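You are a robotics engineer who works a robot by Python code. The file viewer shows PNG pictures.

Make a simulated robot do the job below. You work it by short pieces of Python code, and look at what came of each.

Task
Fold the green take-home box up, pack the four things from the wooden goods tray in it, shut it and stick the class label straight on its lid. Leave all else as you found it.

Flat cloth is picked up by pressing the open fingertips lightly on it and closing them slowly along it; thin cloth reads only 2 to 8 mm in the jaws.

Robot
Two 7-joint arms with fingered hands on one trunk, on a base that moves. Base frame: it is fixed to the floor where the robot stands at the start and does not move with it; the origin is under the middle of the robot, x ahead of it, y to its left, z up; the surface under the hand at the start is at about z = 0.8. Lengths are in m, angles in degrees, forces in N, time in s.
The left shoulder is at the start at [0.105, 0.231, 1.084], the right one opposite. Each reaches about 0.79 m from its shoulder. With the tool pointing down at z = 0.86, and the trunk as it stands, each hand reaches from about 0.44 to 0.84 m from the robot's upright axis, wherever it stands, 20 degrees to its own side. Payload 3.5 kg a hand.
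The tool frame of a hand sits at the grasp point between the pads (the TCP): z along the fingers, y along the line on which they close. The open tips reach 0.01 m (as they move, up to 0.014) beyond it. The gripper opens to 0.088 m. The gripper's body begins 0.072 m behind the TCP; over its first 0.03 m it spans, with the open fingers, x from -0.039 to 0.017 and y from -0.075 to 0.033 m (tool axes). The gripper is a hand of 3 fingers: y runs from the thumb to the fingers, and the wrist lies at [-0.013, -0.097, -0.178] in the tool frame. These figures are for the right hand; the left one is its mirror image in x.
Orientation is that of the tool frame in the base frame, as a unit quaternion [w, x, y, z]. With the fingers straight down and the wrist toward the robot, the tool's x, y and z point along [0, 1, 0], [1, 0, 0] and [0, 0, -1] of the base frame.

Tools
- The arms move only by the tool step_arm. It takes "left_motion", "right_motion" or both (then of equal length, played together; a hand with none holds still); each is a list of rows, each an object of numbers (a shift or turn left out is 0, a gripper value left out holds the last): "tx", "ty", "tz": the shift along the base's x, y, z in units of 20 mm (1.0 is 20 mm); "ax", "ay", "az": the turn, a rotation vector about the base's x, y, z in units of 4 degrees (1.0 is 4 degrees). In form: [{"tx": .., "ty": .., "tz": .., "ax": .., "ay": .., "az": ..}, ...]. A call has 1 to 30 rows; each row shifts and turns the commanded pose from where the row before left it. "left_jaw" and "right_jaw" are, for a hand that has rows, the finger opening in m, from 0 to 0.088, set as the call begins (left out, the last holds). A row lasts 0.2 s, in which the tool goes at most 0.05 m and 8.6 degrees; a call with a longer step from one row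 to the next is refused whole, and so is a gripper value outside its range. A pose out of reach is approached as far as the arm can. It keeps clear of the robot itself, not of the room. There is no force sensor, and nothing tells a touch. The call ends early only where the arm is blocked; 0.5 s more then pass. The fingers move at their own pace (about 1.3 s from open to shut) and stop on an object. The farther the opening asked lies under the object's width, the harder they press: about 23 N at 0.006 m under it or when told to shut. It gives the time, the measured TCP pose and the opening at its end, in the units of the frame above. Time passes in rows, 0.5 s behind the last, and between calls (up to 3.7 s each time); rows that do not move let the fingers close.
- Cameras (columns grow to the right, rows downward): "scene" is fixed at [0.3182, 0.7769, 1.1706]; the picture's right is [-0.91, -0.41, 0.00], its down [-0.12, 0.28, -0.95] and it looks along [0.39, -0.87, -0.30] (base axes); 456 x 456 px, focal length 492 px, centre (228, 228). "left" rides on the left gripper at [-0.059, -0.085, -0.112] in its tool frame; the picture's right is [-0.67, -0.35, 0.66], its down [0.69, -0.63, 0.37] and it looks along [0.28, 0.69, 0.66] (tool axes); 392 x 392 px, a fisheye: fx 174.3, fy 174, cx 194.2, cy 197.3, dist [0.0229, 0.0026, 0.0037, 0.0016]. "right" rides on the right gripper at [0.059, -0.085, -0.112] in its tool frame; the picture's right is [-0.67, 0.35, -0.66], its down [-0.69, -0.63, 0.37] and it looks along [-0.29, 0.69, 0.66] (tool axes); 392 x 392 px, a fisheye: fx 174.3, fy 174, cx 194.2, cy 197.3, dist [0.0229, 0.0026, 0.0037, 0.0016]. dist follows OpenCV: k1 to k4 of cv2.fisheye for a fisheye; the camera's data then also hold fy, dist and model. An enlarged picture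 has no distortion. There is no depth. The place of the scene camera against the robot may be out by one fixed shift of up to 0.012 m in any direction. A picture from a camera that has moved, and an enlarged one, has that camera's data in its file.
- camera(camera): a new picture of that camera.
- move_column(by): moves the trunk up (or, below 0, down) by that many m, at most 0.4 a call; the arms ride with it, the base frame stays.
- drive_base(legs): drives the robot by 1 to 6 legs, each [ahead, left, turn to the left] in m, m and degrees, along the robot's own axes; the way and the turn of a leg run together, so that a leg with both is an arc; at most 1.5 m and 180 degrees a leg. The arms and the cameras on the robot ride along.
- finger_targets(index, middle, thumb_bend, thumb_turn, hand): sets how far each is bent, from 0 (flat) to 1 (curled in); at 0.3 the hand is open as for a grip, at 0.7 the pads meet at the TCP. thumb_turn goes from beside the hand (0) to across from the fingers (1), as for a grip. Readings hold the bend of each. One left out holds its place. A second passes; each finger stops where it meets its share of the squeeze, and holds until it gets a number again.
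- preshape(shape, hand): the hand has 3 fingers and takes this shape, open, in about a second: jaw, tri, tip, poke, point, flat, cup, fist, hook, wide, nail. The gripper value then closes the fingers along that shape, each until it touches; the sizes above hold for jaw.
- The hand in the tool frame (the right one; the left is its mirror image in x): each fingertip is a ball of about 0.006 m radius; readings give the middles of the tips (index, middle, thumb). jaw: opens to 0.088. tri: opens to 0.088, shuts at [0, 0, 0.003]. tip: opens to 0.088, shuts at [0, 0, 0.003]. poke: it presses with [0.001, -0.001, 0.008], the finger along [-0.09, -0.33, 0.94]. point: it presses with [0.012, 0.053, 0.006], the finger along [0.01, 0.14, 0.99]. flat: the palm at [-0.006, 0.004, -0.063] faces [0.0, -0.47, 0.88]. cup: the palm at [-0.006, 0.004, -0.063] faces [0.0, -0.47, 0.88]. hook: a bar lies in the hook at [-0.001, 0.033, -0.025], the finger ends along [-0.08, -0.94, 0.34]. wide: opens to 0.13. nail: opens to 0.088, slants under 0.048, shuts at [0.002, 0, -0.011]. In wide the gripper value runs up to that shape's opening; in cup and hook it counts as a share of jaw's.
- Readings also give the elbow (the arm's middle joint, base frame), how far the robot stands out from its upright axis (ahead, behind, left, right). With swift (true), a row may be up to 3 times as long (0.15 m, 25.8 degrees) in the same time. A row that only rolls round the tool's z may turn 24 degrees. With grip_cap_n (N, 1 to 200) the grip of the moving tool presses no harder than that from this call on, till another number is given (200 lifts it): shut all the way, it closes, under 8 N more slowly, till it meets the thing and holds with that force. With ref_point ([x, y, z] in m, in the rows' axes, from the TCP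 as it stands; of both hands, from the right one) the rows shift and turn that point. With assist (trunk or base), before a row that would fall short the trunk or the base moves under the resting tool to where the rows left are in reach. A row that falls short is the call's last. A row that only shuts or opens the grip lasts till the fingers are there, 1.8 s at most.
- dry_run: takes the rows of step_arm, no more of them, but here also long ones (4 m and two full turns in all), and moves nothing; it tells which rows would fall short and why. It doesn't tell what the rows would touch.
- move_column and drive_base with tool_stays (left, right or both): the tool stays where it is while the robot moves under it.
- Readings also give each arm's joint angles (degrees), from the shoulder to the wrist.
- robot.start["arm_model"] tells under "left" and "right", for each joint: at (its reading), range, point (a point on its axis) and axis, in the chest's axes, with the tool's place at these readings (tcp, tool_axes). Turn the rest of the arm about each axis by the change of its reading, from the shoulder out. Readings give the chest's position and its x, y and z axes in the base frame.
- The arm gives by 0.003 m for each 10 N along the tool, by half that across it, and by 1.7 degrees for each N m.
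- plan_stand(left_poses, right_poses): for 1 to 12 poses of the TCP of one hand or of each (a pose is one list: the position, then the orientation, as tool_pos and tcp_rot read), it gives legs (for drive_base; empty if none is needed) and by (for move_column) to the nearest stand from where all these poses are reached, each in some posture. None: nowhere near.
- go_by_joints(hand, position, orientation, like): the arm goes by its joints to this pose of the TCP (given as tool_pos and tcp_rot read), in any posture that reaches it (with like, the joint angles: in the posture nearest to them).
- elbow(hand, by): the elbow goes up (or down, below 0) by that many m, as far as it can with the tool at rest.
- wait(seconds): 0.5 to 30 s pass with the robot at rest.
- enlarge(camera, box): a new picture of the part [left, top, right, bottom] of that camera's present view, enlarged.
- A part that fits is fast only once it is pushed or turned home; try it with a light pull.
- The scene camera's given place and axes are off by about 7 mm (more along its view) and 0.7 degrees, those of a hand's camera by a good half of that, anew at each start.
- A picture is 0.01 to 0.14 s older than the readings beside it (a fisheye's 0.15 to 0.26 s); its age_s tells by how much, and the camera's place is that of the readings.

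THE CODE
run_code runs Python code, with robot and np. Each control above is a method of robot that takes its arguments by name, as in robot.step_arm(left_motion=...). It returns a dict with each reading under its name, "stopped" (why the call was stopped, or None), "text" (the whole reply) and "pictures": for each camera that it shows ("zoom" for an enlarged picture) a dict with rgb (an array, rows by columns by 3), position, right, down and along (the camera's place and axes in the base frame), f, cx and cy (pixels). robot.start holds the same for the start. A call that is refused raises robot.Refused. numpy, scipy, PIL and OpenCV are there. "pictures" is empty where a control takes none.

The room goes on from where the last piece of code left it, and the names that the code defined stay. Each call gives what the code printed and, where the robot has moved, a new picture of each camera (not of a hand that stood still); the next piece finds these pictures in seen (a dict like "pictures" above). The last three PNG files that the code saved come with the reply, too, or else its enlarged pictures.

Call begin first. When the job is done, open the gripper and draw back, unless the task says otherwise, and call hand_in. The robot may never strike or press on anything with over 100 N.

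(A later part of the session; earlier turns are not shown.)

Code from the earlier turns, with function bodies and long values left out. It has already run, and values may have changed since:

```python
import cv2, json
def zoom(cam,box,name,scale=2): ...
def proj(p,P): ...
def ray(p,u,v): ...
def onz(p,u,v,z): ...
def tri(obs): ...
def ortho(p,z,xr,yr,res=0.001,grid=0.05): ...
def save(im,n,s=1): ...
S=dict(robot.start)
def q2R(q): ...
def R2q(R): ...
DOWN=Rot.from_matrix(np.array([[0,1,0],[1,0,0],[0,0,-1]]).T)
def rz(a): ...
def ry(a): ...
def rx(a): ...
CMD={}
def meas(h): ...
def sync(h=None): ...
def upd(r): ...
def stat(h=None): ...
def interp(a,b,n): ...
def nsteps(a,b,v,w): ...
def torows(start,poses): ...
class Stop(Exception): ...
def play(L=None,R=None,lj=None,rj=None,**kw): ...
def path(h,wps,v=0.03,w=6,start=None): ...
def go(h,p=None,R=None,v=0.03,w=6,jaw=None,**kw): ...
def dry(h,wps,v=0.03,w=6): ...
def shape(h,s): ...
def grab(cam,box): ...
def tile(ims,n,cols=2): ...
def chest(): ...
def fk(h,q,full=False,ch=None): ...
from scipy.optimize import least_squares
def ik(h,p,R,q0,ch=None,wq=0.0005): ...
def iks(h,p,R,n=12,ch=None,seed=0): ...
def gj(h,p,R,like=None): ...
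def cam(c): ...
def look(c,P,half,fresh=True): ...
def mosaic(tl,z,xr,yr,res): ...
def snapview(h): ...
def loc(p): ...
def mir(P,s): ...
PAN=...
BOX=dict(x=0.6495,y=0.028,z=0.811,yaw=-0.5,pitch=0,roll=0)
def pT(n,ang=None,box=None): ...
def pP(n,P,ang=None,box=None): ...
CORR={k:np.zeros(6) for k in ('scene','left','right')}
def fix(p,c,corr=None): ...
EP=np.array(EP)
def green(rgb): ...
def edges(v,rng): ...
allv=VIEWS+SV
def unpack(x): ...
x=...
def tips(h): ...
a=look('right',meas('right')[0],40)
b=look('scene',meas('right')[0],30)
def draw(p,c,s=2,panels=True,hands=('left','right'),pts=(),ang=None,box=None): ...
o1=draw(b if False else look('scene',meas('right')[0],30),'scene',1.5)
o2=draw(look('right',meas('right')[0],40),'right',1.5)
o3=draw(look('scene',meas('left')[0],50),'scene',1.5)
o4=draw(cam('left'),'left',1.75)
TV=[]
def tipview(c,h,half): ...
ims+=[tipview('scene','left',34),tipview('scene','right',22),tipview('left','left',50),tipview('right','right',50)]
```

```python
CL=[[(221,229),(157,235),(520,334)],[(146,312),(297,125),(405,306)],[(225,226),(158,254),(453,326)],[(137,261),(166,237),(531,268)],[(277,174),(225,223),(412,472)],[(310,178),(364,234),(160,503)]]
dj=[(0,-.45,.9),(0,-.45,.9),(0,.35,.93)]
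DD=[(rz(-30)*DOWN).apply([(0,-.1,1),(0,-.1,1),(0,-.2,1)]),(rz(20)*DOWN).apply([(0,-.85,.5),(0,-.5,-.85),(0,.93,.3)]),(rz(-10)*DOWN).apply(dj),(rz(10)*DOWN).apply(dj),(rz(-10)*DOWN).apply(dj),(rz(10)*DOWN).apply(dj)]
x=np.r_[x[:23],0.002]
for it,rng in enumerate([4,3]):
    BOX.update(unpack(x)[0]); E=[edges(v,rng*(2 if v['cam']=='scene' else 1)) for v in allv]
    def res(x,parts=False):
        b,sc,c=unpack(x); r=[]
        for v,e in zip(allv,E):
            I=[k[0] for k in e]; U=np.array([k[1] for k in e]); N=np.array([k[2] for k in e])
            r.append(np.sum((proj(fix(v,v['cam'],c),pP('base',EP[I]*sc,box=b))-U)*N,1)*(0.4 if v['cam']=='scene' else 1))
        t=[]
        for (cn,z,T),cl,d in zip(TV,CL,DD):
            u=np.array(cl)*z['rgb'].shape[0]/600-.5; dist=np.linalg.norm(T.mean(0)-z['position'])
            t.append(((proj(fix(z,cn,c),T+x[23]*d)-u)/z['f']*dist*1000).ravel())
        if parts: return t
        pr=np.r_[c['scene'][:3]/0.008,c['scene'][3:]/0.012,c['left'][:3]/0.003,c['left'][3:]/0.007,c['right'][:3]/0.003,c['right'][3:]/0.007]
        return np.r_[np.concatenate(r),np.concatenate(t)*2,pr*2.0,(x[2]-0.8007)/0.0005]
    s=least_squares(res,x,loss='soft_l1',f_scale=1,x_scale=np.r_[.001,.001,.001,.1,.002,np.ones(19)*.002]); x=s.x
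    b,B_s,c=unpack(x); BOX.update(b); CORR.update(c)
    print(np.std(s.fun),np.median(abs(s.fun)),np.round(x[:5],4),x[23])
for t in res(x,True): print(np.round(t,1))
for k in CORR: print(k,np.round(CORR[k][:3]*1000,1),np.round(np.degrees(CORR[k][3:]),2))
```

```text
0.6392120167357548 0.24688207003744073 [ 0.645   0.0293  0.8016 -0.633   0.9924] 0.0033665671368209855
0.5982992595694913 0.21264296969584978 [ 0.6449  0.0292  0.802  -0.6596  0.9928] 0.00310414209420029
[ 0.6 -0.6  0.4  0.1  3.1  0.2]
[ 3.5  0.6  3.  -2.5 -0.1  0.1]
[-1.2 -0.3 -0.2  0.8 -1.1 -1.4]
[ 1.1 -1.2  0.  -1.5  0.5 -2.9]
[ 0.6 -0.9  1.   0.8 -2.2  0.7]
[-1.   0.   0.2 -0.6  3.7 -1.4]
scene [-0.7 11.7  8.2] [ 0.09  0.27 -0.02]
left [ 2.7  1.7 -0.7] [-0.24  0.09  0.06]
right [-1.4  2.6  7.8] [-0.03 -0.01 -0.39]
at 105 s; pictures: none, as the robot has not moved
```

```python
BOX['z']=0.8015; TZ=0.7985
def fitflat(views,mask=None,rngs=(6,4,3)):
    for rng in rngs:
        E=[[k for k in edges(v,rng*(2 if v['cam']=='scene' else 1)) if mask is None or mask[k[0]]] for v in views]
        def res(y):
            b=dict(BOX,x=y[0],y=y[1],yaw=y[2]); r=[]
            for v,e in zip(views,E):
                if not e: continue
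                I=[k[0] for k in e]; U=np.array([k[1] for k in e]); N=np.array([k[2] for k in e])
                r.append(np.sum((proj(fix(v,v['cam']),pP('base',EP[I]*B_s,box=b))-U)*N,1))
            return np.concatenate(r)
        s=least_squares(res,[BOX['x'],BOX['y'],BOX['yaw']],loss='soft_l1',f_scale=0.5,x_scale=[.001,.001,.1]); BOX.update(x=s.x[0],y=s.x[1],yaw=s.x[2])
    print('box',{k:round(float(v),4) for k,v in BOX.items()},len(s.fun),round(float(np.median(abs(s.fun))),2))
def V(c): return dict(cam(c),cam=c)
fitflat([V('left'),V('right'),V('scene')])
def B(a,b,z=0): 
    return np.array([BOX['x'],BOX['y'],TZ])+rz(BOX['yaw']).apply([a,b,z])
def settle(h):
    tgt=CMD[h]; sync(h); go(h,tgt[0],tgt[1])
sync()
RL=rz(-80)*DOWN
play(L=path('left',[([0.72,0.2,0.9],None),(B(0.02,0.06,0.06),RL)]),R=path('right',[([0.6,-0.15,0.97],None),([0.5,-0.05,0.88],rz(10)*DOWN)]),lj=0.04)
shape('right','nail'); play(R=[CMD['right']]*5,rj=0.045); print(S['right_fingertips'],S['right_bend'])
r=upd(robot.finger_targets(index=0.0,middle=0.0,hand='right')); print(S['right_fingertips'],S['right_bend']); 
settle('left'); settle('right'); stat(); print(S['left_fingertips'])
tile([look('scene',meas('right')[0],40)['rgb'],look('left',meas('right')[0],40)['rgb']],'a.png')
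```

```text
box {'x': 0.6484, 'y': 0.0284, 'z': 0.8015, 'yaw': -0.4532, 'pitch': 0.0, 'roll': 0.0} 222 0.16
right nail [0.32, 0.92, 0.35, 0.98] [[-0.0001, 0.0456, 0.0033], [-0.0079, -0.0028, -0.038], [0.0009, -0.0499, 0.001]] 0.0785
[[0.0002, 0.0274, -0.0098], [-0.0067, -0.0028, -0.0394], [0.0, -0.0288, -0.0113]] [0.57, 0.93, 0.38, 1.0]
[[0.0085, 0.0553, -0.0092], [-0.0075, 0.0116, -0.0138], [0.0, -0.0288, -0.0113]] [0.28, 0.73, 0.38, 1.0]
left pos [0.6685 0.0884 0.8578] err mm [-0.4  0.2 -0.7] rot err [-0.3 -0.4 -0.1] open 0.0394 jaw q [80.8, 27.5, -27.8, 50.0, 108.8, -99.3, -24.0]
right pos [ 0.5002 -0.0488  0.8803] err mm [0.2 1.2 0.3] rot err [ 0.  -0.2  0.1] open 0.0948 fingers q [74.0, 40.7, -49.9, 121.6, 83.6, -122.3, 111.7]
[[-0.0056, 0.0256, 0.0036], [0.0091, 0.0257, 0.0031], [-0.0003, -0.026, 0.002]]
at 115 s; pictures: scene, right, left, a.png
```

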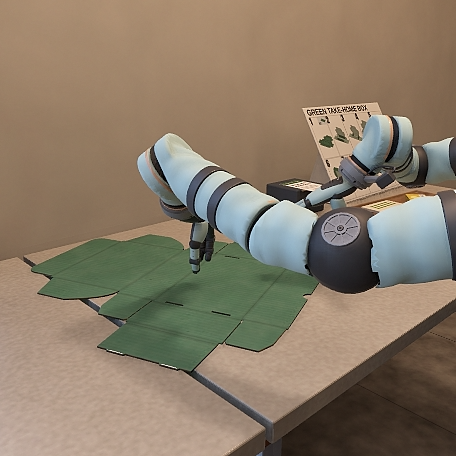

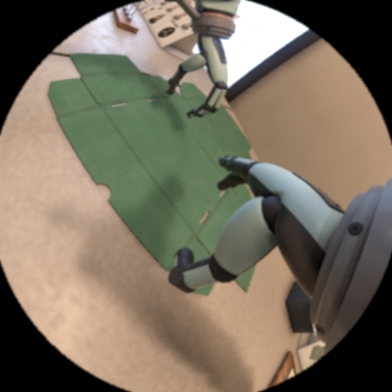

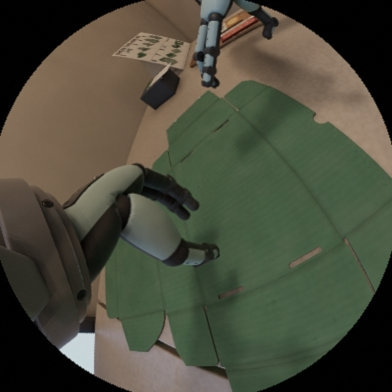

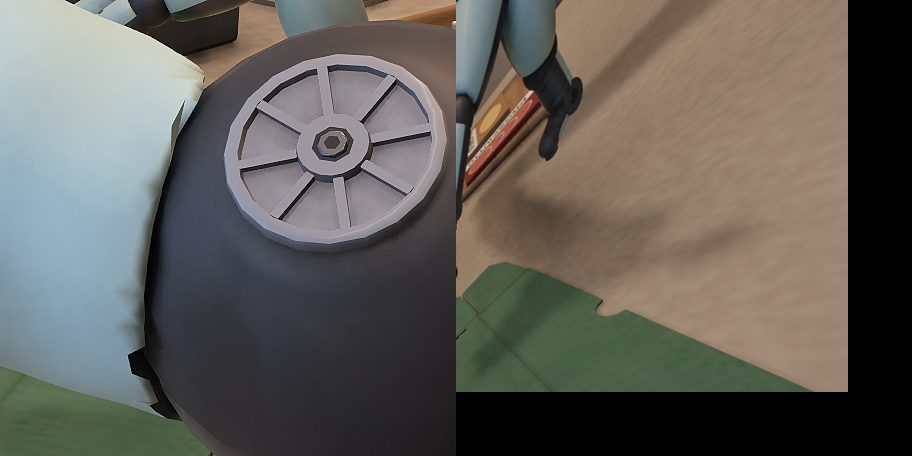

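```python
def W(t=0.5): return upd(robot.wait(seconds=t))
r=upd(robot.elbow(hand='left',by=0.12)); sync('left')
go('left',B(0.02,0.06,0.02),RL,v=0.015); settle('left')
for z in [0.012,0.010,0.008]:
    go('left',B(0.02,0.06,z)); print(z,np.round(tips('left')[:,2],4),np.round(meas('left')[0]-CMD['left'][0],4),S['left_fingertips'])
print(S['right_fingertips'],S['right_bend'])
RR=rz(0)*DOWN
th=np.array(S['right_fingertips'][2])
def at(h,tt,P,R=None,**kw):
    R=R or CMD[h][1]; return go(h,np.array(P)-R.apply(tt),R,**kw)
at('right',th,B(-0.165,-0.05,0.02),RR,v=0.02); settle('right')
for z in [0.010,0.008,0.006,0.005]:
    at('right',th,B(-0.165,-0.05,z)); print(z,np.round(tips('right')[:,2],4),np.round(meas('right')[0]-CMD['right'][0],4),S['right_fingertips'][2])
t=tips('right')[2]
tile([look('scene',t,20)['rgb'],look('left',t,32)['rgb'],look('right',t,40)['rgb']],'a.png',3)
```

```text
0.012 [0.8092 0.8099 0.8109] [-0.0008 -0.0008  0.0024] [[-0.0056, 0.0256, 0.0036], [0.0092, 0.0254, 0.003], [-0.0003, -0.026, 0.002]]
0.01 [0.809  0.8095 0.8107] [-0.0006 -0.0008  0.0042] [[-0.0056, 0.0256, 0.0036], [0.009, 0.0257, 0.0032], [-0.0003, -0.026, 0.002]]
0.008 [0.8086 0.8104 0.8109] [-0.0013 -0.0006  0.0064] [[-0.0044, 0.0259, 0.0044], [0.0103, 0.0258, 0.0026], [0.0002, -0.0276, 0.0019]]
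[[0.0095, 0.0816, -0.0206], [-0.0088, 0.0896, -0.0166], [0.0, -0.0288, -0.0113]] [0.0, 0.0, 0.38, 1.0]
0.01 [0.8204 0.8143 0.8093] [ 0.0001 -0.0011  0.0009] [0.0, -0.0288, -0.0113]
0.008 [0.8177 0.8116 0.8067] [ 0.0017 -0.0013  0.0003] [0.0, -0.0288, -0.0113]
0.006 [0.8174 0.8113 0.8064] [ 0.0015 -0.0011  0.002 ] [0.0, -0.0288, -0.0113]
0.005 [0.817  0.811  0.8074] [ 0.0012 -0.001   0.0028] [-0.0003, -0.0295, -0.0124]
at 125 s; pictures: scene, right, left, a.png
```

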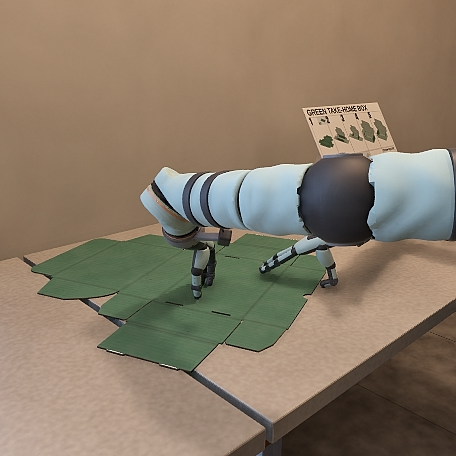

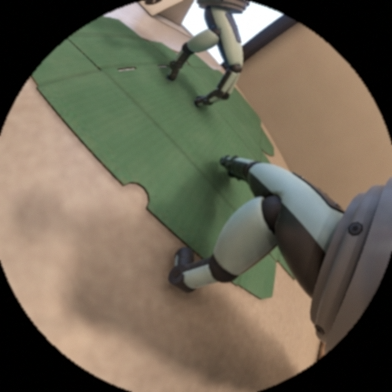

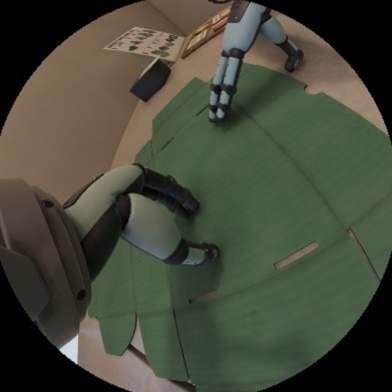

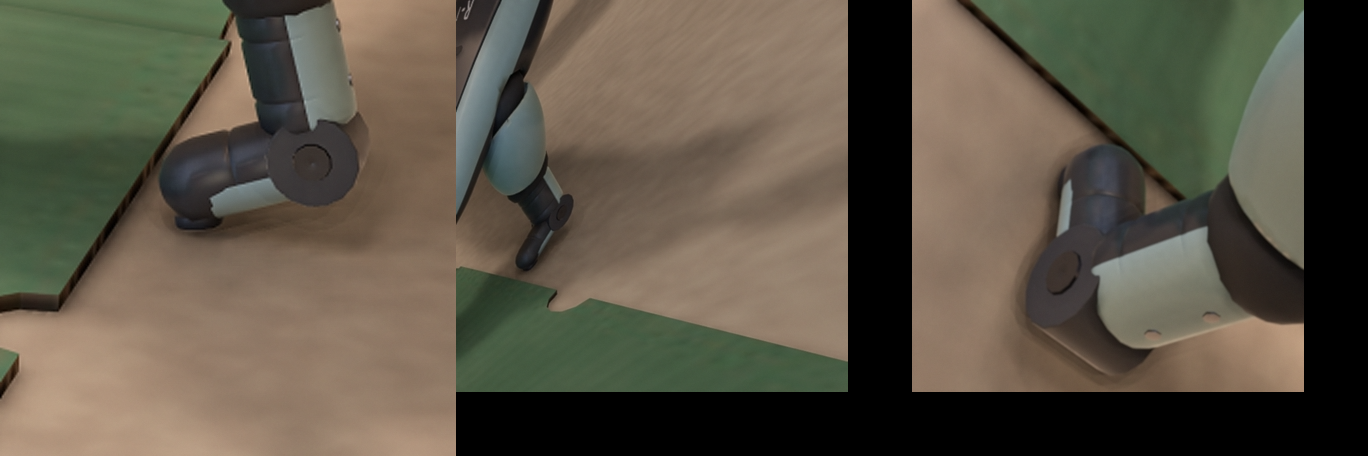

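```python
go('left',B(0.02,0.06,0.010))
ims=[]
for a in [-0.159,-0.156,-0.153,-0.150]:
    at('right',th,B(a,-0.05,0.006)); print(a,np.round(tips('right')[2],4),np.round(meas('right')[0]-CMD['right'][0],4),S['right_fingertips'][2])
    ims.append(look('scene',t,16,False)['rgb'])
tile(ims,'a.png',2)
```

```text
-0.159 [ 0.4895 -0.021   0.8061] [ 0.0013 -0.0005  0.0022] [-0.0002, -0.0296, -0.0107]
-0.156 [ 0.4906 -0.0207  0.8077] [-0.0007 -0.0006  0.0038] [0.0004, -0.0295, -0.0107]
-0.153 [ 0.4934 -0.0197  0.8081] [-0.0009  0.0004  0.0042] [0.0004, -0.0295, -0.0107]
-0.15 [ 0.4956 -0.0207  0.8085] [-0.0001  0.0008  0.0044] [-0.001, -0.0311, -0.0109]
at 128 s; pictures: scene, right, a.png
```

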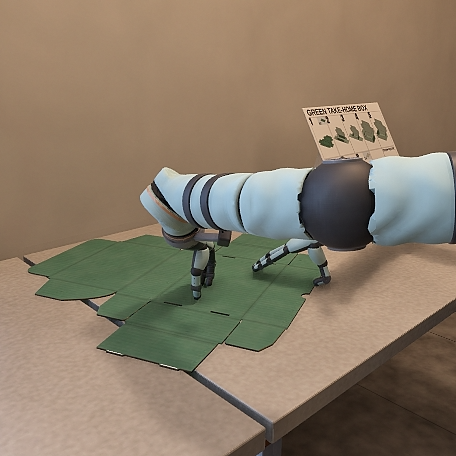

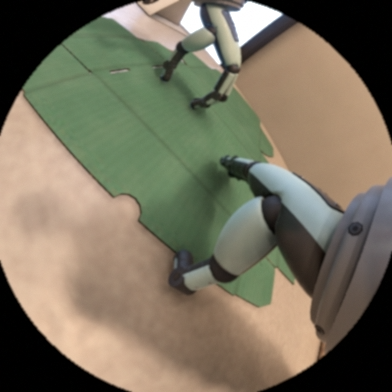

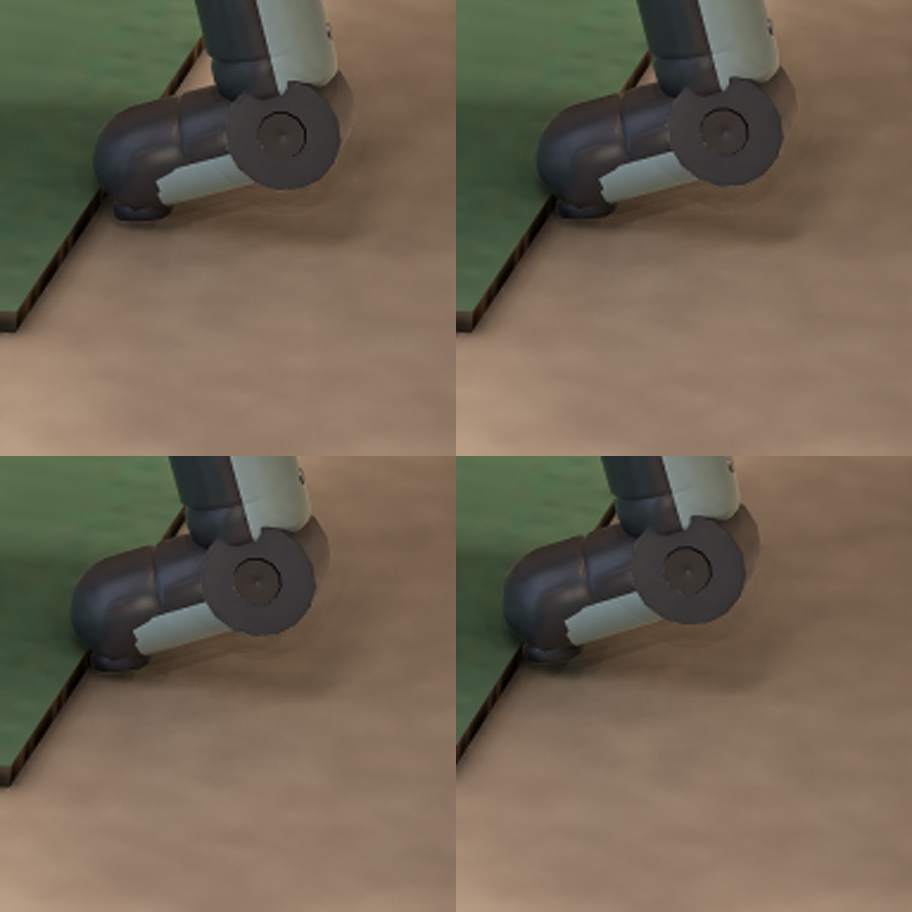

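```python
ims=[]
for a,z in [(-0.150,0.010),(-0.149,0.013),(-0.148,0.016),(-0.147,0.020)]:
    at('right',th,B(a,-0.05,z)); print(a,np.round(tips('right')[2],4),np.round(meas('right')[0]-CMD['right'][0],4),S['right_fingertips'][2])
    ims.append(look('scene',t,16,False)['rgb'])
tile(ims,'a.png',2)
```

```text
-0.15 [ 0.497  -0.0209  0.8101] [0.0008 0.0003 0.0017] [-0.0007, -0.0306, -0.0113]
-0.149 [ 0.4971 -0.0209  0.8115] [-0.0008 -0.0005  0.0013] [0.0001, -0.0299, -0.0101]
-0.148 [ 0.4997 -0.0208  0.8156] [-0.     -0.0007  0.0017] [0.0004, -0.0291, -0.0108]
-0.147 [ 0.4992 -0.0196  0.8197] [-0.0015  0.0005  0.0018] [0.0004, -0.0291, -0.0108]
at 131 s; pictures: scene, right, a.png
```

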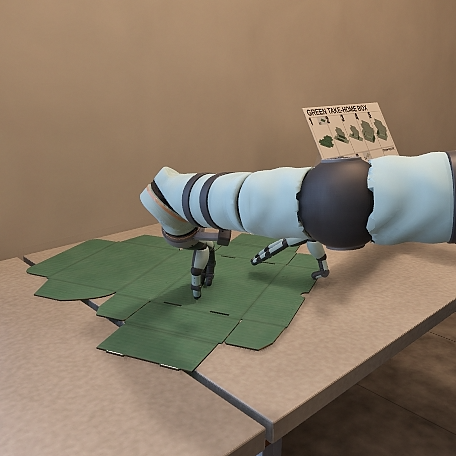

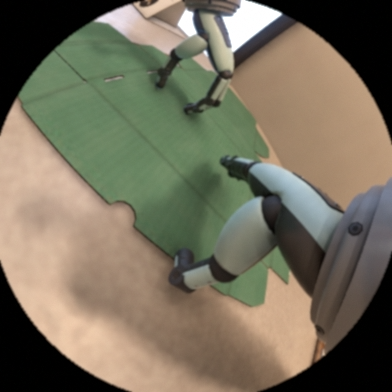

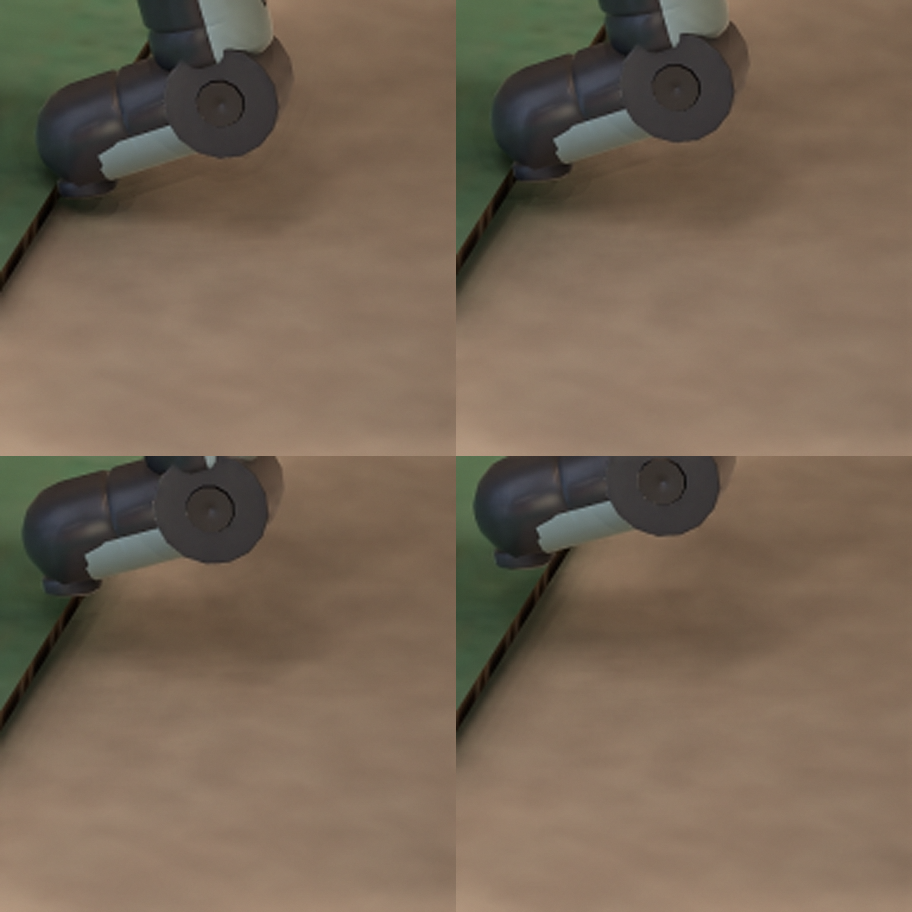

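```python
mask=EP[:,0]>-80
fitflat([V('left'),V('right'),V('scene')],mask)
a=look('scene',B(-0.12,0.15),35); b=look('scene',B(-0.14,0.0),25)
tile([draw(a,'scene',1.5),draw(b,'scene',1.5)],'a.png')
```

```text
box {'x': 0.6539, 'y': 0.0291, 'z': 0.8015, 'yaw': 0.8405, 'pitch': 0.0, 'roll': 0.0} 235 0.22
at 131 s; pictures: a.png
```

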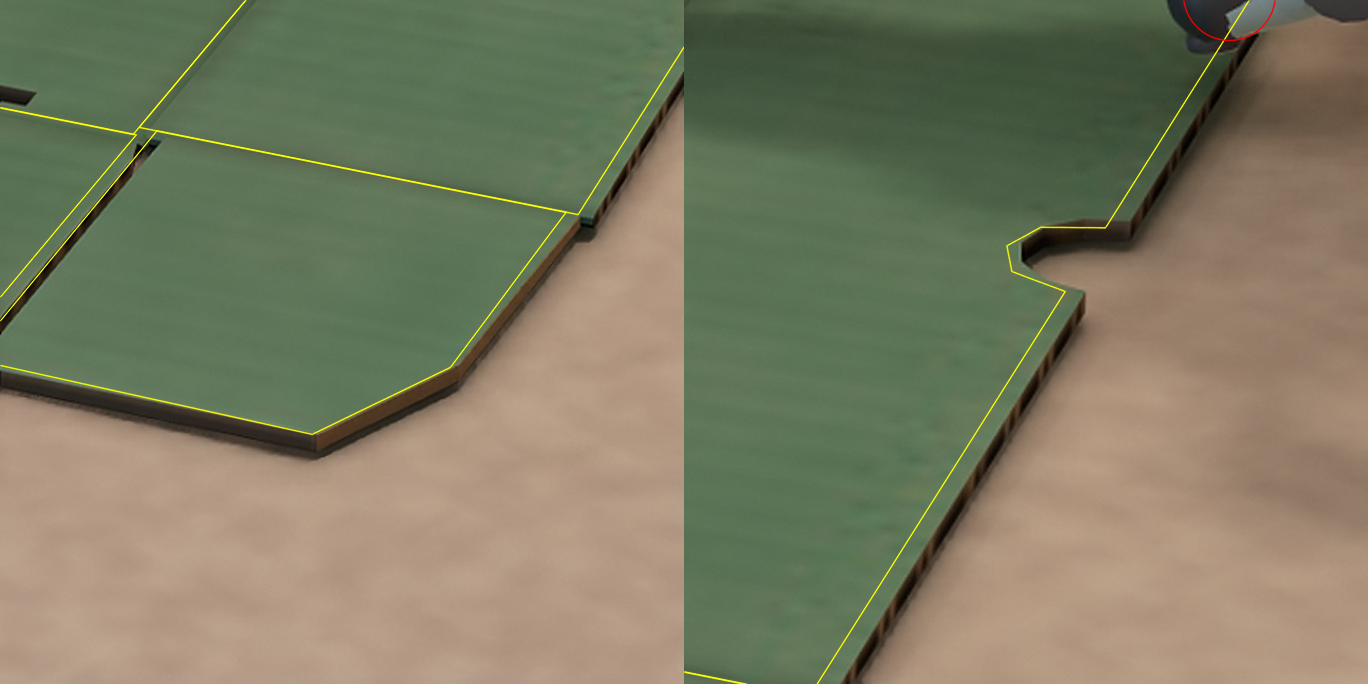

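```python
for c in ['left','right','scene']: fitflat([V(c)],mask)
at('right',th,B(-0.164,-0.05,0.018)); at('right',th,B(-0.164,-0.05,0.0065),v=0.006)
ims=[]
for a,z in [(-0.157,0.0065),(-0.154,0.0065),(-0.153,0.010),(-0.152,0.014),(-0.150,0.019),(-0.147,0.025)]:
    at('right',th,B(a,-0.05,z)); print(a,np.round(tips('right')[2],4),np.round(meas('right')[0]-CMD['right'][0],4),S['right_fingertips'][2])
    ims.append(look('scene',t+[0.005,0,0.008],16,False)['rgb'])
tile(ims,'a.png',3)
```

```text
box {'x': 0.6509, 'y': 0.0268, 'z': 0.8015, 'yaw': 1.1147, 'pitch': 0.0, 'roll': 0.0} 57 0.3
box {'x': 0.6553, 'y': 0.033, 'z': 0.8015, 'yaw': 0.5836, 'pitch': 0.0, 'roll': 0.0} 82 0.18
box {'x': 0.6542, 'y': 0.029, 'z': 0.8015, 'yaw': 0.9028, 'pitch': 0.0, 'roll': 0.0} 114 0.17
-0.157 [ 0.4971 -0.0226  0.8079] [-0.0006  0.0005  0.0034] [0.0004, -0.0291, -0.0108]
-0.154 [ 0.4963 -0.0224  0.8062] [-0.0035  0.0004  0.0015] [0.0007, -0.03, -0.011]
-0.153 [ 0.4985 -0.0232  0.8087] [-0.0011  0.0005  0.0005] [-0.0002, -0.0312, -0.0111]
-0.152 [ 0.5005 -0.0238  0.8147] [-0.0001 -0.0001  0.0025] [-0.0002, -0.0312, -0.0111]
-0.15 [ 0.5046 -0.0245  0.8183] [-0.0001 -0.0007  0.0014] [-0.0003, -0.0291, -0.0108]
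-0.147 [ 0.5065 -0.0232  0.8248] [-0.0012  0.0005  0.0019] [-0.0003, -0.0291, -0.0108]
at 136 s; pictures: scene, right, a.png
```

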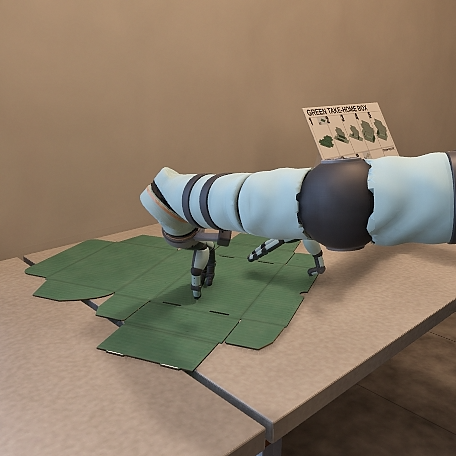

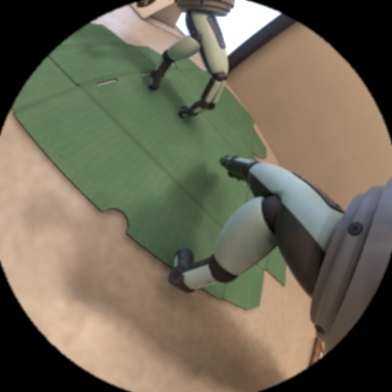

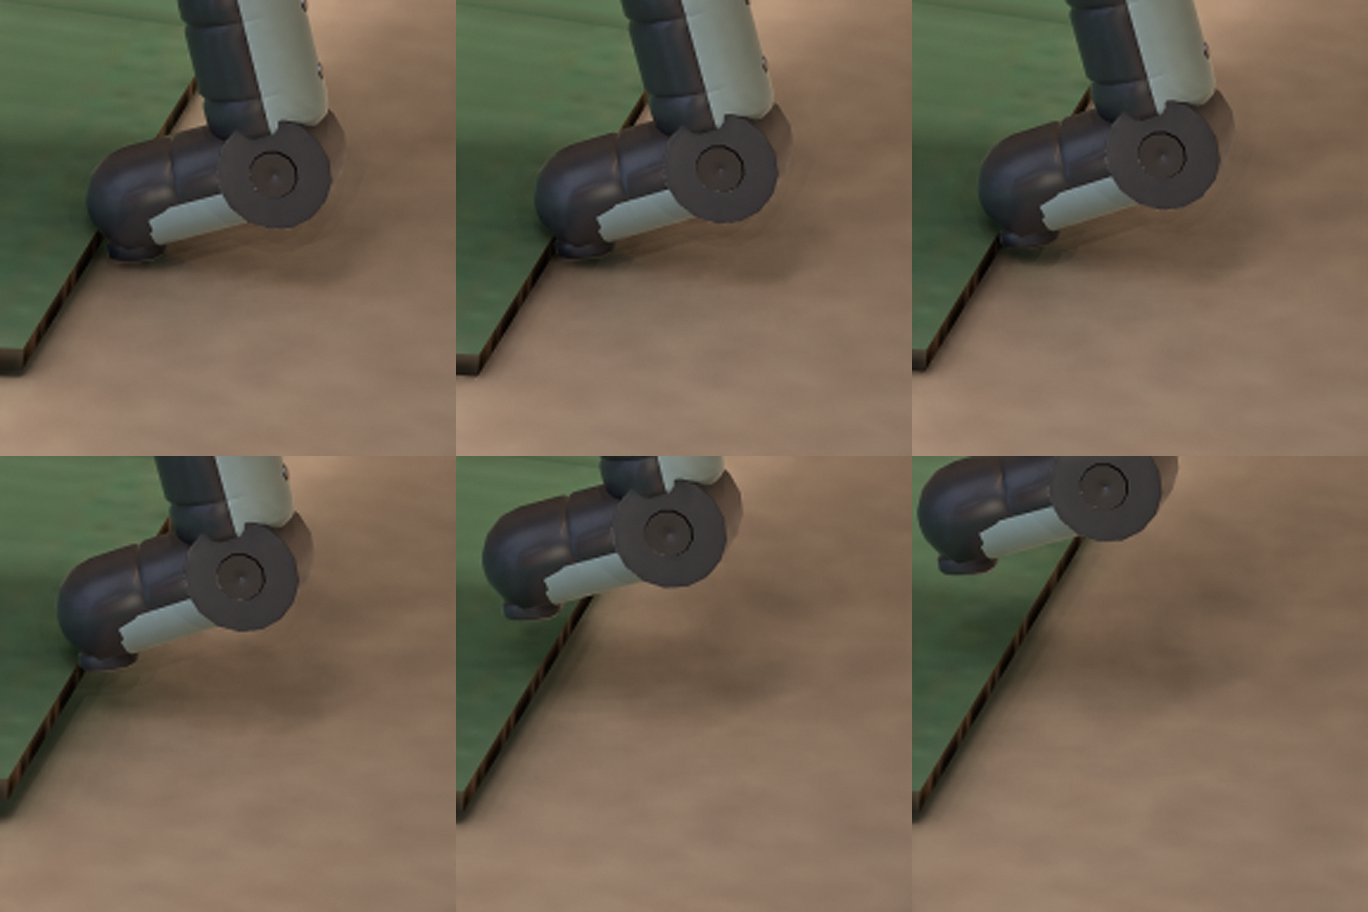

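```python
at('right',th,B(-0.175,-0.05,0.04))
shape('right','jaw'); play(R=[CMD['right']]*6,rj=0.06)
upd(robot.finger_targets(index=0.0,middle=0.0,hand='right')); W(0.7); sync('right'); print(S['right_fingertips'],S['right_bend'])
fitflat([V('scene')],mask)
th=np.array(S['right_fingertips'][2])
at('right',th,B(-0.165,-0.04,0.02),RR); settle('right')
for z in [0.009,0.007]:
    at('right',th,B(-0.165,-0.04,z)); print(z,np.round(tips('right')[:,2],4),np.round(meas('right')[0]-CMD['right'][0],4),S['right_fingertips'][2])
t=tips('right')[2]
ims=[look('scene',t+[0.01,0,0.005],16,False)['rgb']]
for a,z in [(-0.157,0.007),(-0.154,0.007),(-0.153,0.011),(-0.152,0.015),(-0.150,0.020)]:
    at('right',th,B(a,-0.04,z)); print(a,np.round(tips('right')[2],4),np.round(meas('right')[0]-CMD['right'][0],4),S['right_fingertips'][2])
    ims.append(look('scene',t+[0.01,0,0.005],16,False)['rgb'])
tile(ims,'a.png',3)
```

```text
right jaw [0.3, 0.28, 0.32, 1.0] [[0.0053, 0.0496, 0.0019], [-0.0089, 0.0536, 0.0022], [0.0004, -0.0493, 0.0019]] 0.0839
[[0.009, 0.0731, -0.012], [-0.0093, 0.088, -0.0158], [0.0003, -0.0368, 0.0013]] [0.07, 0.01, 0.35, 1.0]
box {'x': 0.6559, 'y': 0.0291, 'z': 0.8015, 'yaw': 1.3058, 'pitch': 0.0, 'roll': 0.0} 107 0.14
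0.009 [0.8297 0.8261 0.8076] [-0.0025 -0.0001  0.0001] [0.0003, -0.0368, 0.0013]
0.007 [0.8283 0.8247 0.806 ] [-0.0026  0.0013  0.0006] [0.0003, -0.0368, 0.0013]
-0.157 [ 0.4951 -0.0156  0.805 ] [-0.0024 -0.0014  0.    ] [0.0007, -0.0391, 0.0019]
-0.154 [ 0.4977 -0.0164  0.8047] [-0.0017 -0.002  -0.0003] [0.0004, -0.0402, 0.0018]
-0.153 [ 0.4997 -0.0153  0.8071] [-0.0024 -0.0008 -0.0018] [0.0003, -0.0385, 0.0018]
-0.152 [ 0.503  -0.0145  0.8126] [-0.0024 -0.     -0.0005] [0.0003, -0.0362, 0.0015]
-0.15 [ 0.504  -0.0144  0.814 ] [-0.0025  0.0001 -0.0022] [0.0002, -0.0371, 0.0035]
at 148 s; pictures: scene, right, a.png
```

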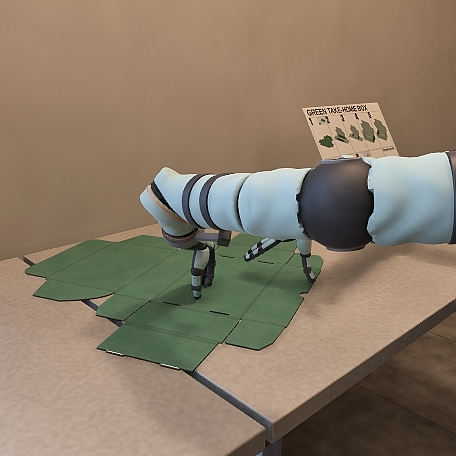

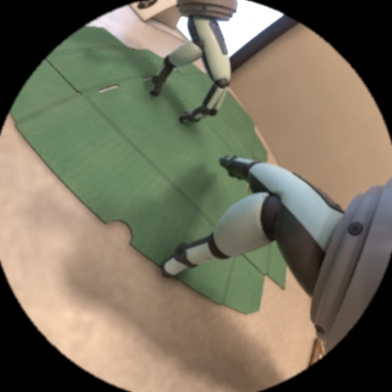

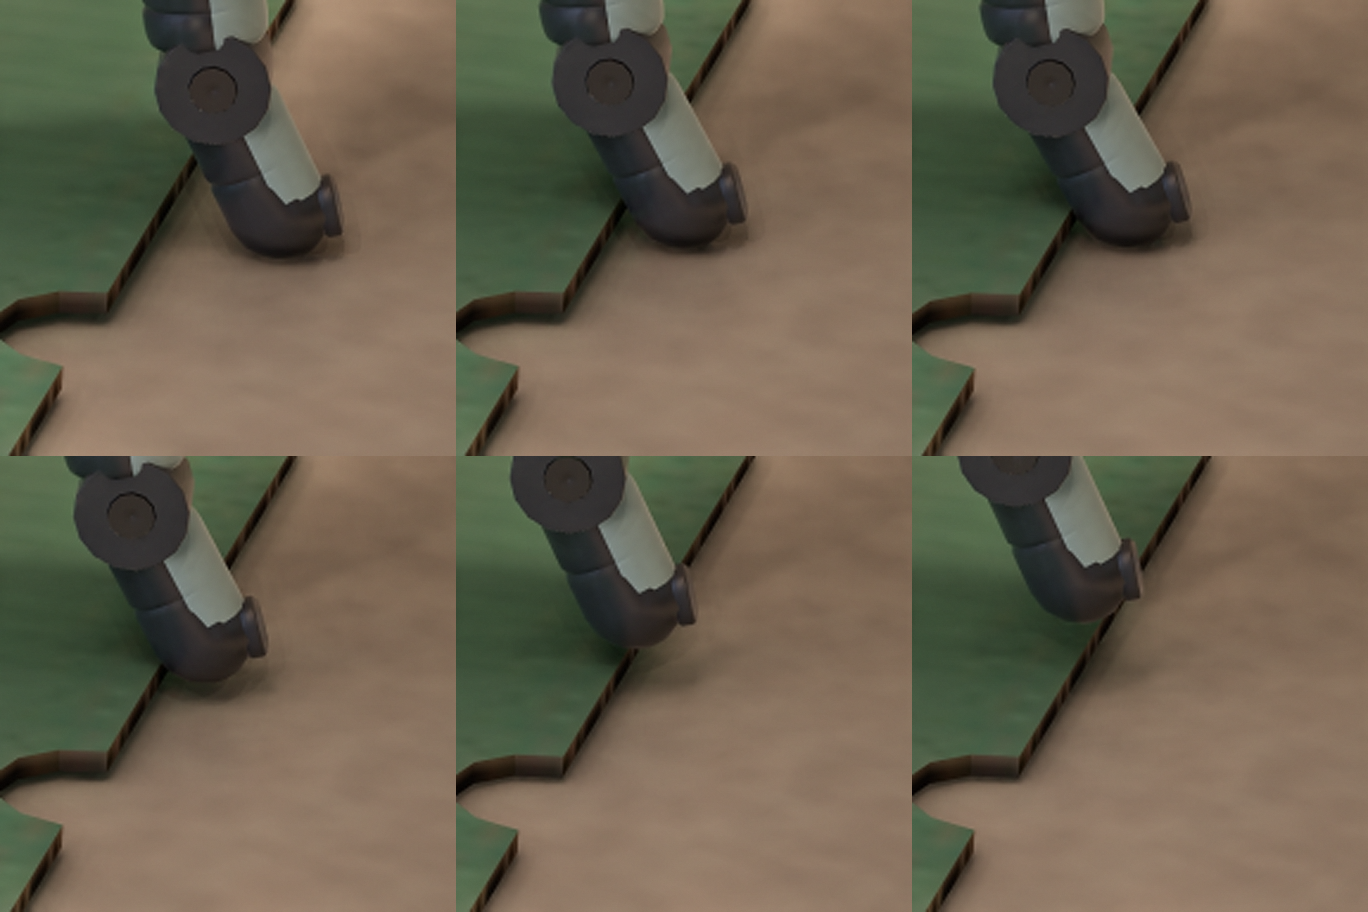

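```python
at('right',th,B(-0.17,-0.04,0.03))
RR=ry(-20)*DOWN
th=np.array(S['right_fingertips'][2])
at('right',th,B(-0.168,0.035,0.025),RR); settle('right')
go('left',CMD['left'][0]-[0,0,0.002])
for z in [0.009,0.006]:
    at('right',th,B(-0.165,0.035,z)); print(z,np.round(tips('right')[:,2],4),np.round(meas('right')[0]-CMD['right'][0],4),S['right_fingertips'][2])
t=tips('right')[2]
ims=[look('scene',t+[0.01,0,0.005],16,False)['rgb']]
for a,z in [(-0.156,0.007),(-0.152,0.007),(-0.151,0.011),(-0.150,0.015),(-0.148,0.020)]:
    at('right',th,B(a,0.035,z)); print(a,np.round(tips('right')[2],4),np.round(meas('right')[0]-CMD['right'][0],4),S['right_fingertips'][2])
    ims.append(look('scene',t+[0.01,0,0.005],16,False)['rgb'])
tile(ims,'a.png',3)
```

```text
0.009 [0.8712 0.8706 0.8073] [-0.0007 -0.0038  0.    ] [0.0002, -0.0371, 0.0035]
0.006 [0.8682 0.8675 0.8058] [-0.0005 -0.0026  0.    ] [0.0011, -0.0373, 0.0018]
-0.156 [0.4971 0.0569 0.8058] [-0.0003 -0.0023  0.0003] [-0.0011, -0.0388, 0.0026]
-0.152 [0.4985 0.0573 0.8063] [-0.001  -0.0026 -0.0002] [-0.0005, -0.0402, 0.001]
-0.151 [0.5026 0.0584 0.8103] [-0.0014 -0.0024 -0.0006] [0.0003, -0.0368, 0.0019]
-0.15 [0.5041 0.0556 0.8116] [-0.0015 -0.0043 -0.0017] [-0.0007, -0.0368, 0.0035]
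-0.148 [0.5074 0.0565 0.8183] [-0.0002 -0.0034  0.    ] [-0.0007, -0.0368, 0.0035]
at 156 s; pictures: scene, right, a.png
```

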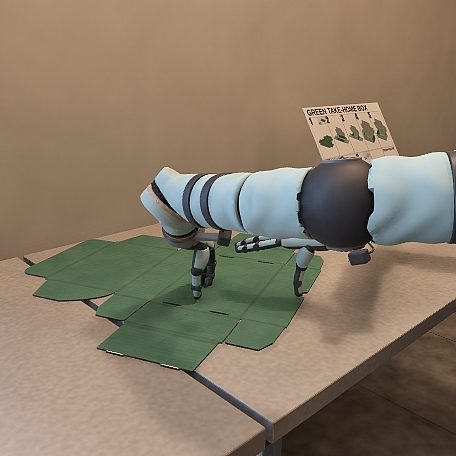

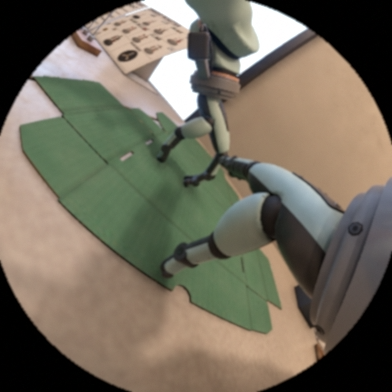

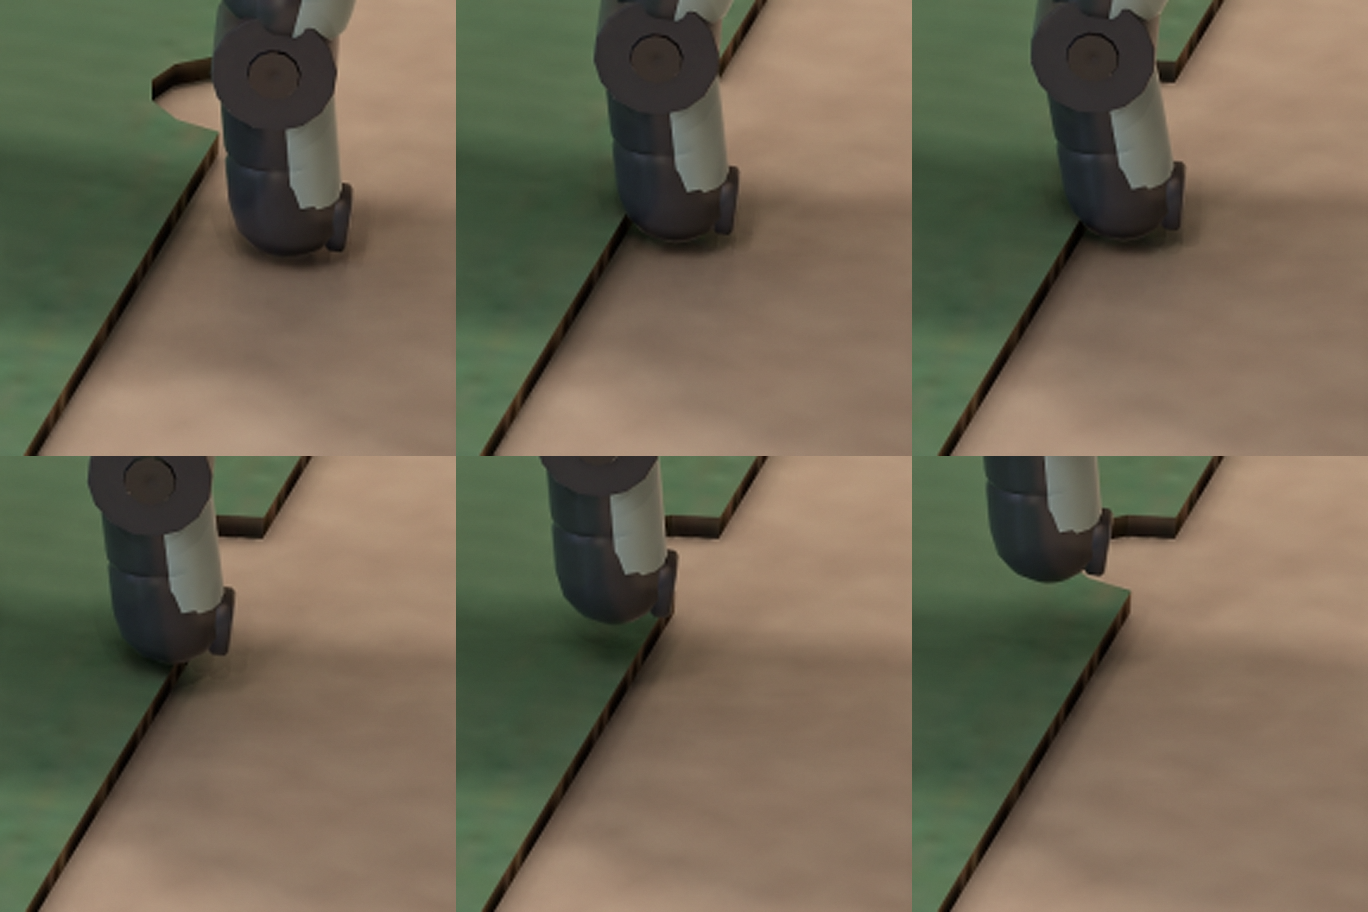

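```python
at('right',th,B(-0.18,0.035,0.045))
shape('right','nail'); play(R=[CMD['right']]*7,rj=0.025); print(S['right_fingertips'],S['right_bend'])
upd(robot.finger_targets(index=0.0,middle=0.0,hand='right')); W(1.5); sync('right'); print(S['right_fingertips'],S['right_bend'])
fitflat([V('scene')],mask)
th=np.array(S['right_fingertips'][2]); RR=ry(-6)*DOWN
at('right',th,B(-0.168,0.035,0.02),RR); settle('right')
for z in [0.009,0.006]:
    at('right',th,B(-0.165,0.035,z)); print(z,np.round(tips('right')[:,2],4),np.round(meas('right')[0]-CMD['right'][0],4),S['right_fingertips'][2])
t=tips('right')[2]
ims=[look('scene',t+[0.01,0,0.005],16,False)['rgb']]
for a,z in [(-0.156,0.006),(-0.150,0.006)]:
    at('right',th,B(a,0.035,z)); print(a,np.round(tips('right')[2],4),np.round(meas('right')[0]-CMD['right'][0],4),S['right_fingertips'][2])
    ims.append(look('scene',t+[0.01,0,0.005],16,False)['rgb'])
tile(ims,'a.png',3)
```

```text
right nail [0.29, 0.92, 0.31, 0.97] [[0.0005, 0.0502, 0.0015], [-0.0074, -0.0033, -0.0383], [-0.0001, -0.0493, 0.002]] 0.0873
[[0.0016, 0.0181, -0.0112], [-0.008, -0.0034, -0.0394], [0.0022, -0.0189, -0.0109]] [0.7, 0.93, 0.5, 1.0]
[[0.0101, 0.078, -0.018], [-0.0093, 0.0626, -0.0063], [0.0019, -0.0191, -0.0107]] [0.04, 0.21, 0.5, 1.0]
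box {'x': 0.6563, 'y': 0.0289, 'z': 0.8015, 'yaw': 1.4356, 'pitch': 0.0, 'roll': 0.0} 110 0.16
0.009 [0.8278 0.8232 0.8083] [-0.0003  0.0014  0.    ] [0.001, -0.0189, -0.0114]
0.006 [0.8264 0.8218 0.8069] [-0.0002  0.0023  0.0016] [0.001, -0.0189, -0.0114]
-0.156 [0.4968 0.0599 0.8071] [-0.0009  0.0013  0.0025] [0.0005, -0.0209, -0.0109]
-0.15 [0.4998 0.0609 0.8074] [-0.0021  0.0014  0.0032] [0.0013, -0.0227, -0.0107]
at 168 s; pictures: scene, right, a.png
```

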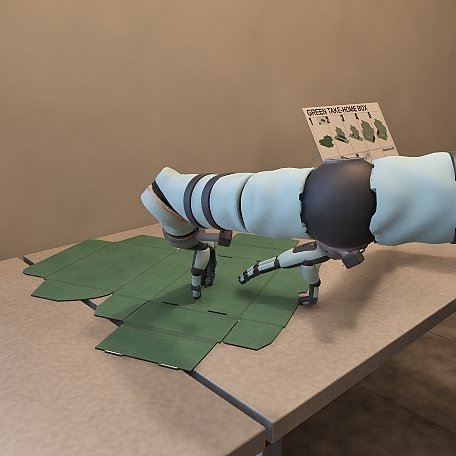

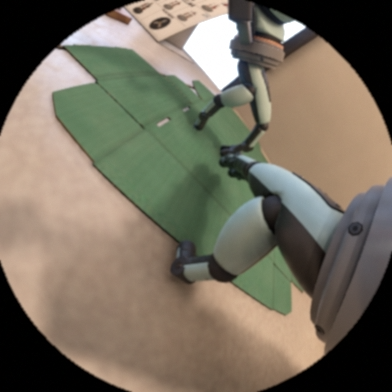

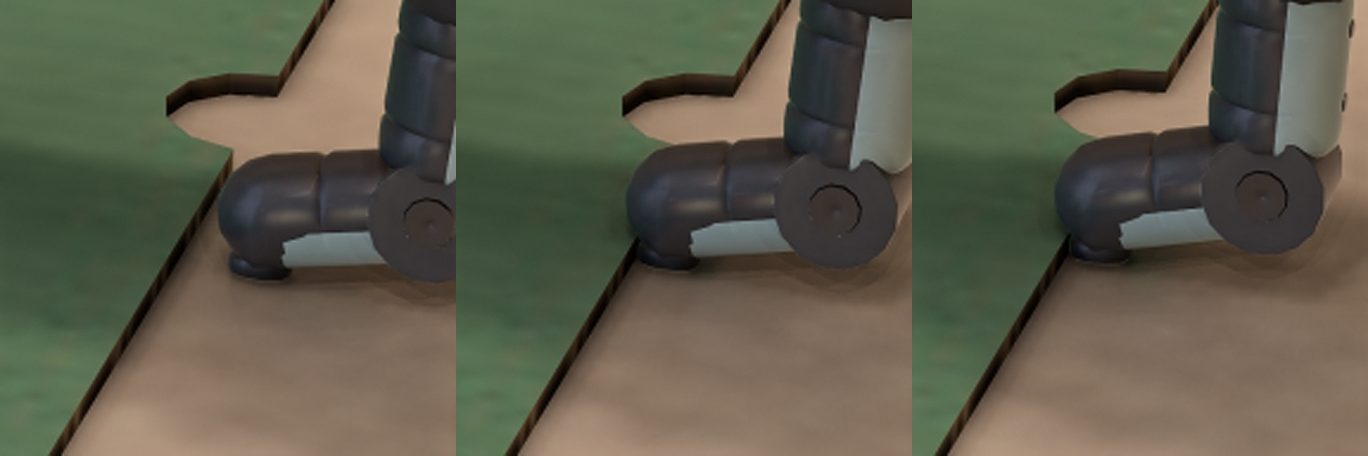

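```python
ims=[]
for a,z in [(-0.149,0.009),(-0.148,0.012),(-0.1475,0.015),(-0.147,0.018),(-0.146,0.022),(-0.144,0.026)]:
    at('right',th,B(a,0.035,z)); print(a,np.round(tips('right')[2],4),np.round(meas('right')[0]-CMD['right'][0],4),S['right_fingertips'][2])
    ims.append(look('scene',t+[0.01,0,0.005],16,False)['rgb'])
tile(ims,'a.png',3)
```

```text
-0.149 [0.5012 0.0604 0.8079] [-0.0013  0.0009  0.0011] [0.0013, -0.0231, -0.0104]
-0.148 [0.5033 0.0608 0.8107] [-0.0002  0.0012  0.0009] [0.0013, -0.0231, -0.0104]
-0.1475 [0.5033 0.0621 0.8114] [-0.0014  0.0022 -0.0004] [0.0016, -0.0226, -0.0093]
-0.147 [0.5028 0.0606 0.8146] [-0.0024  0.0007 -0.0002] [0.0016, -0.0226, -0.0093]
-0.146 [0.5105 0.0607 0.8212] [ 0.0016  0.0016 -0.0003] [0.0008, -0.0196, -0.0117]
-0.144 [0.5121 0.0595 0.8247] [ 0.0012  0.0003 -0.0008] [0.0008, -0.0196, -0.0117]
at 172 s; pictures: scene, right, a.png
```

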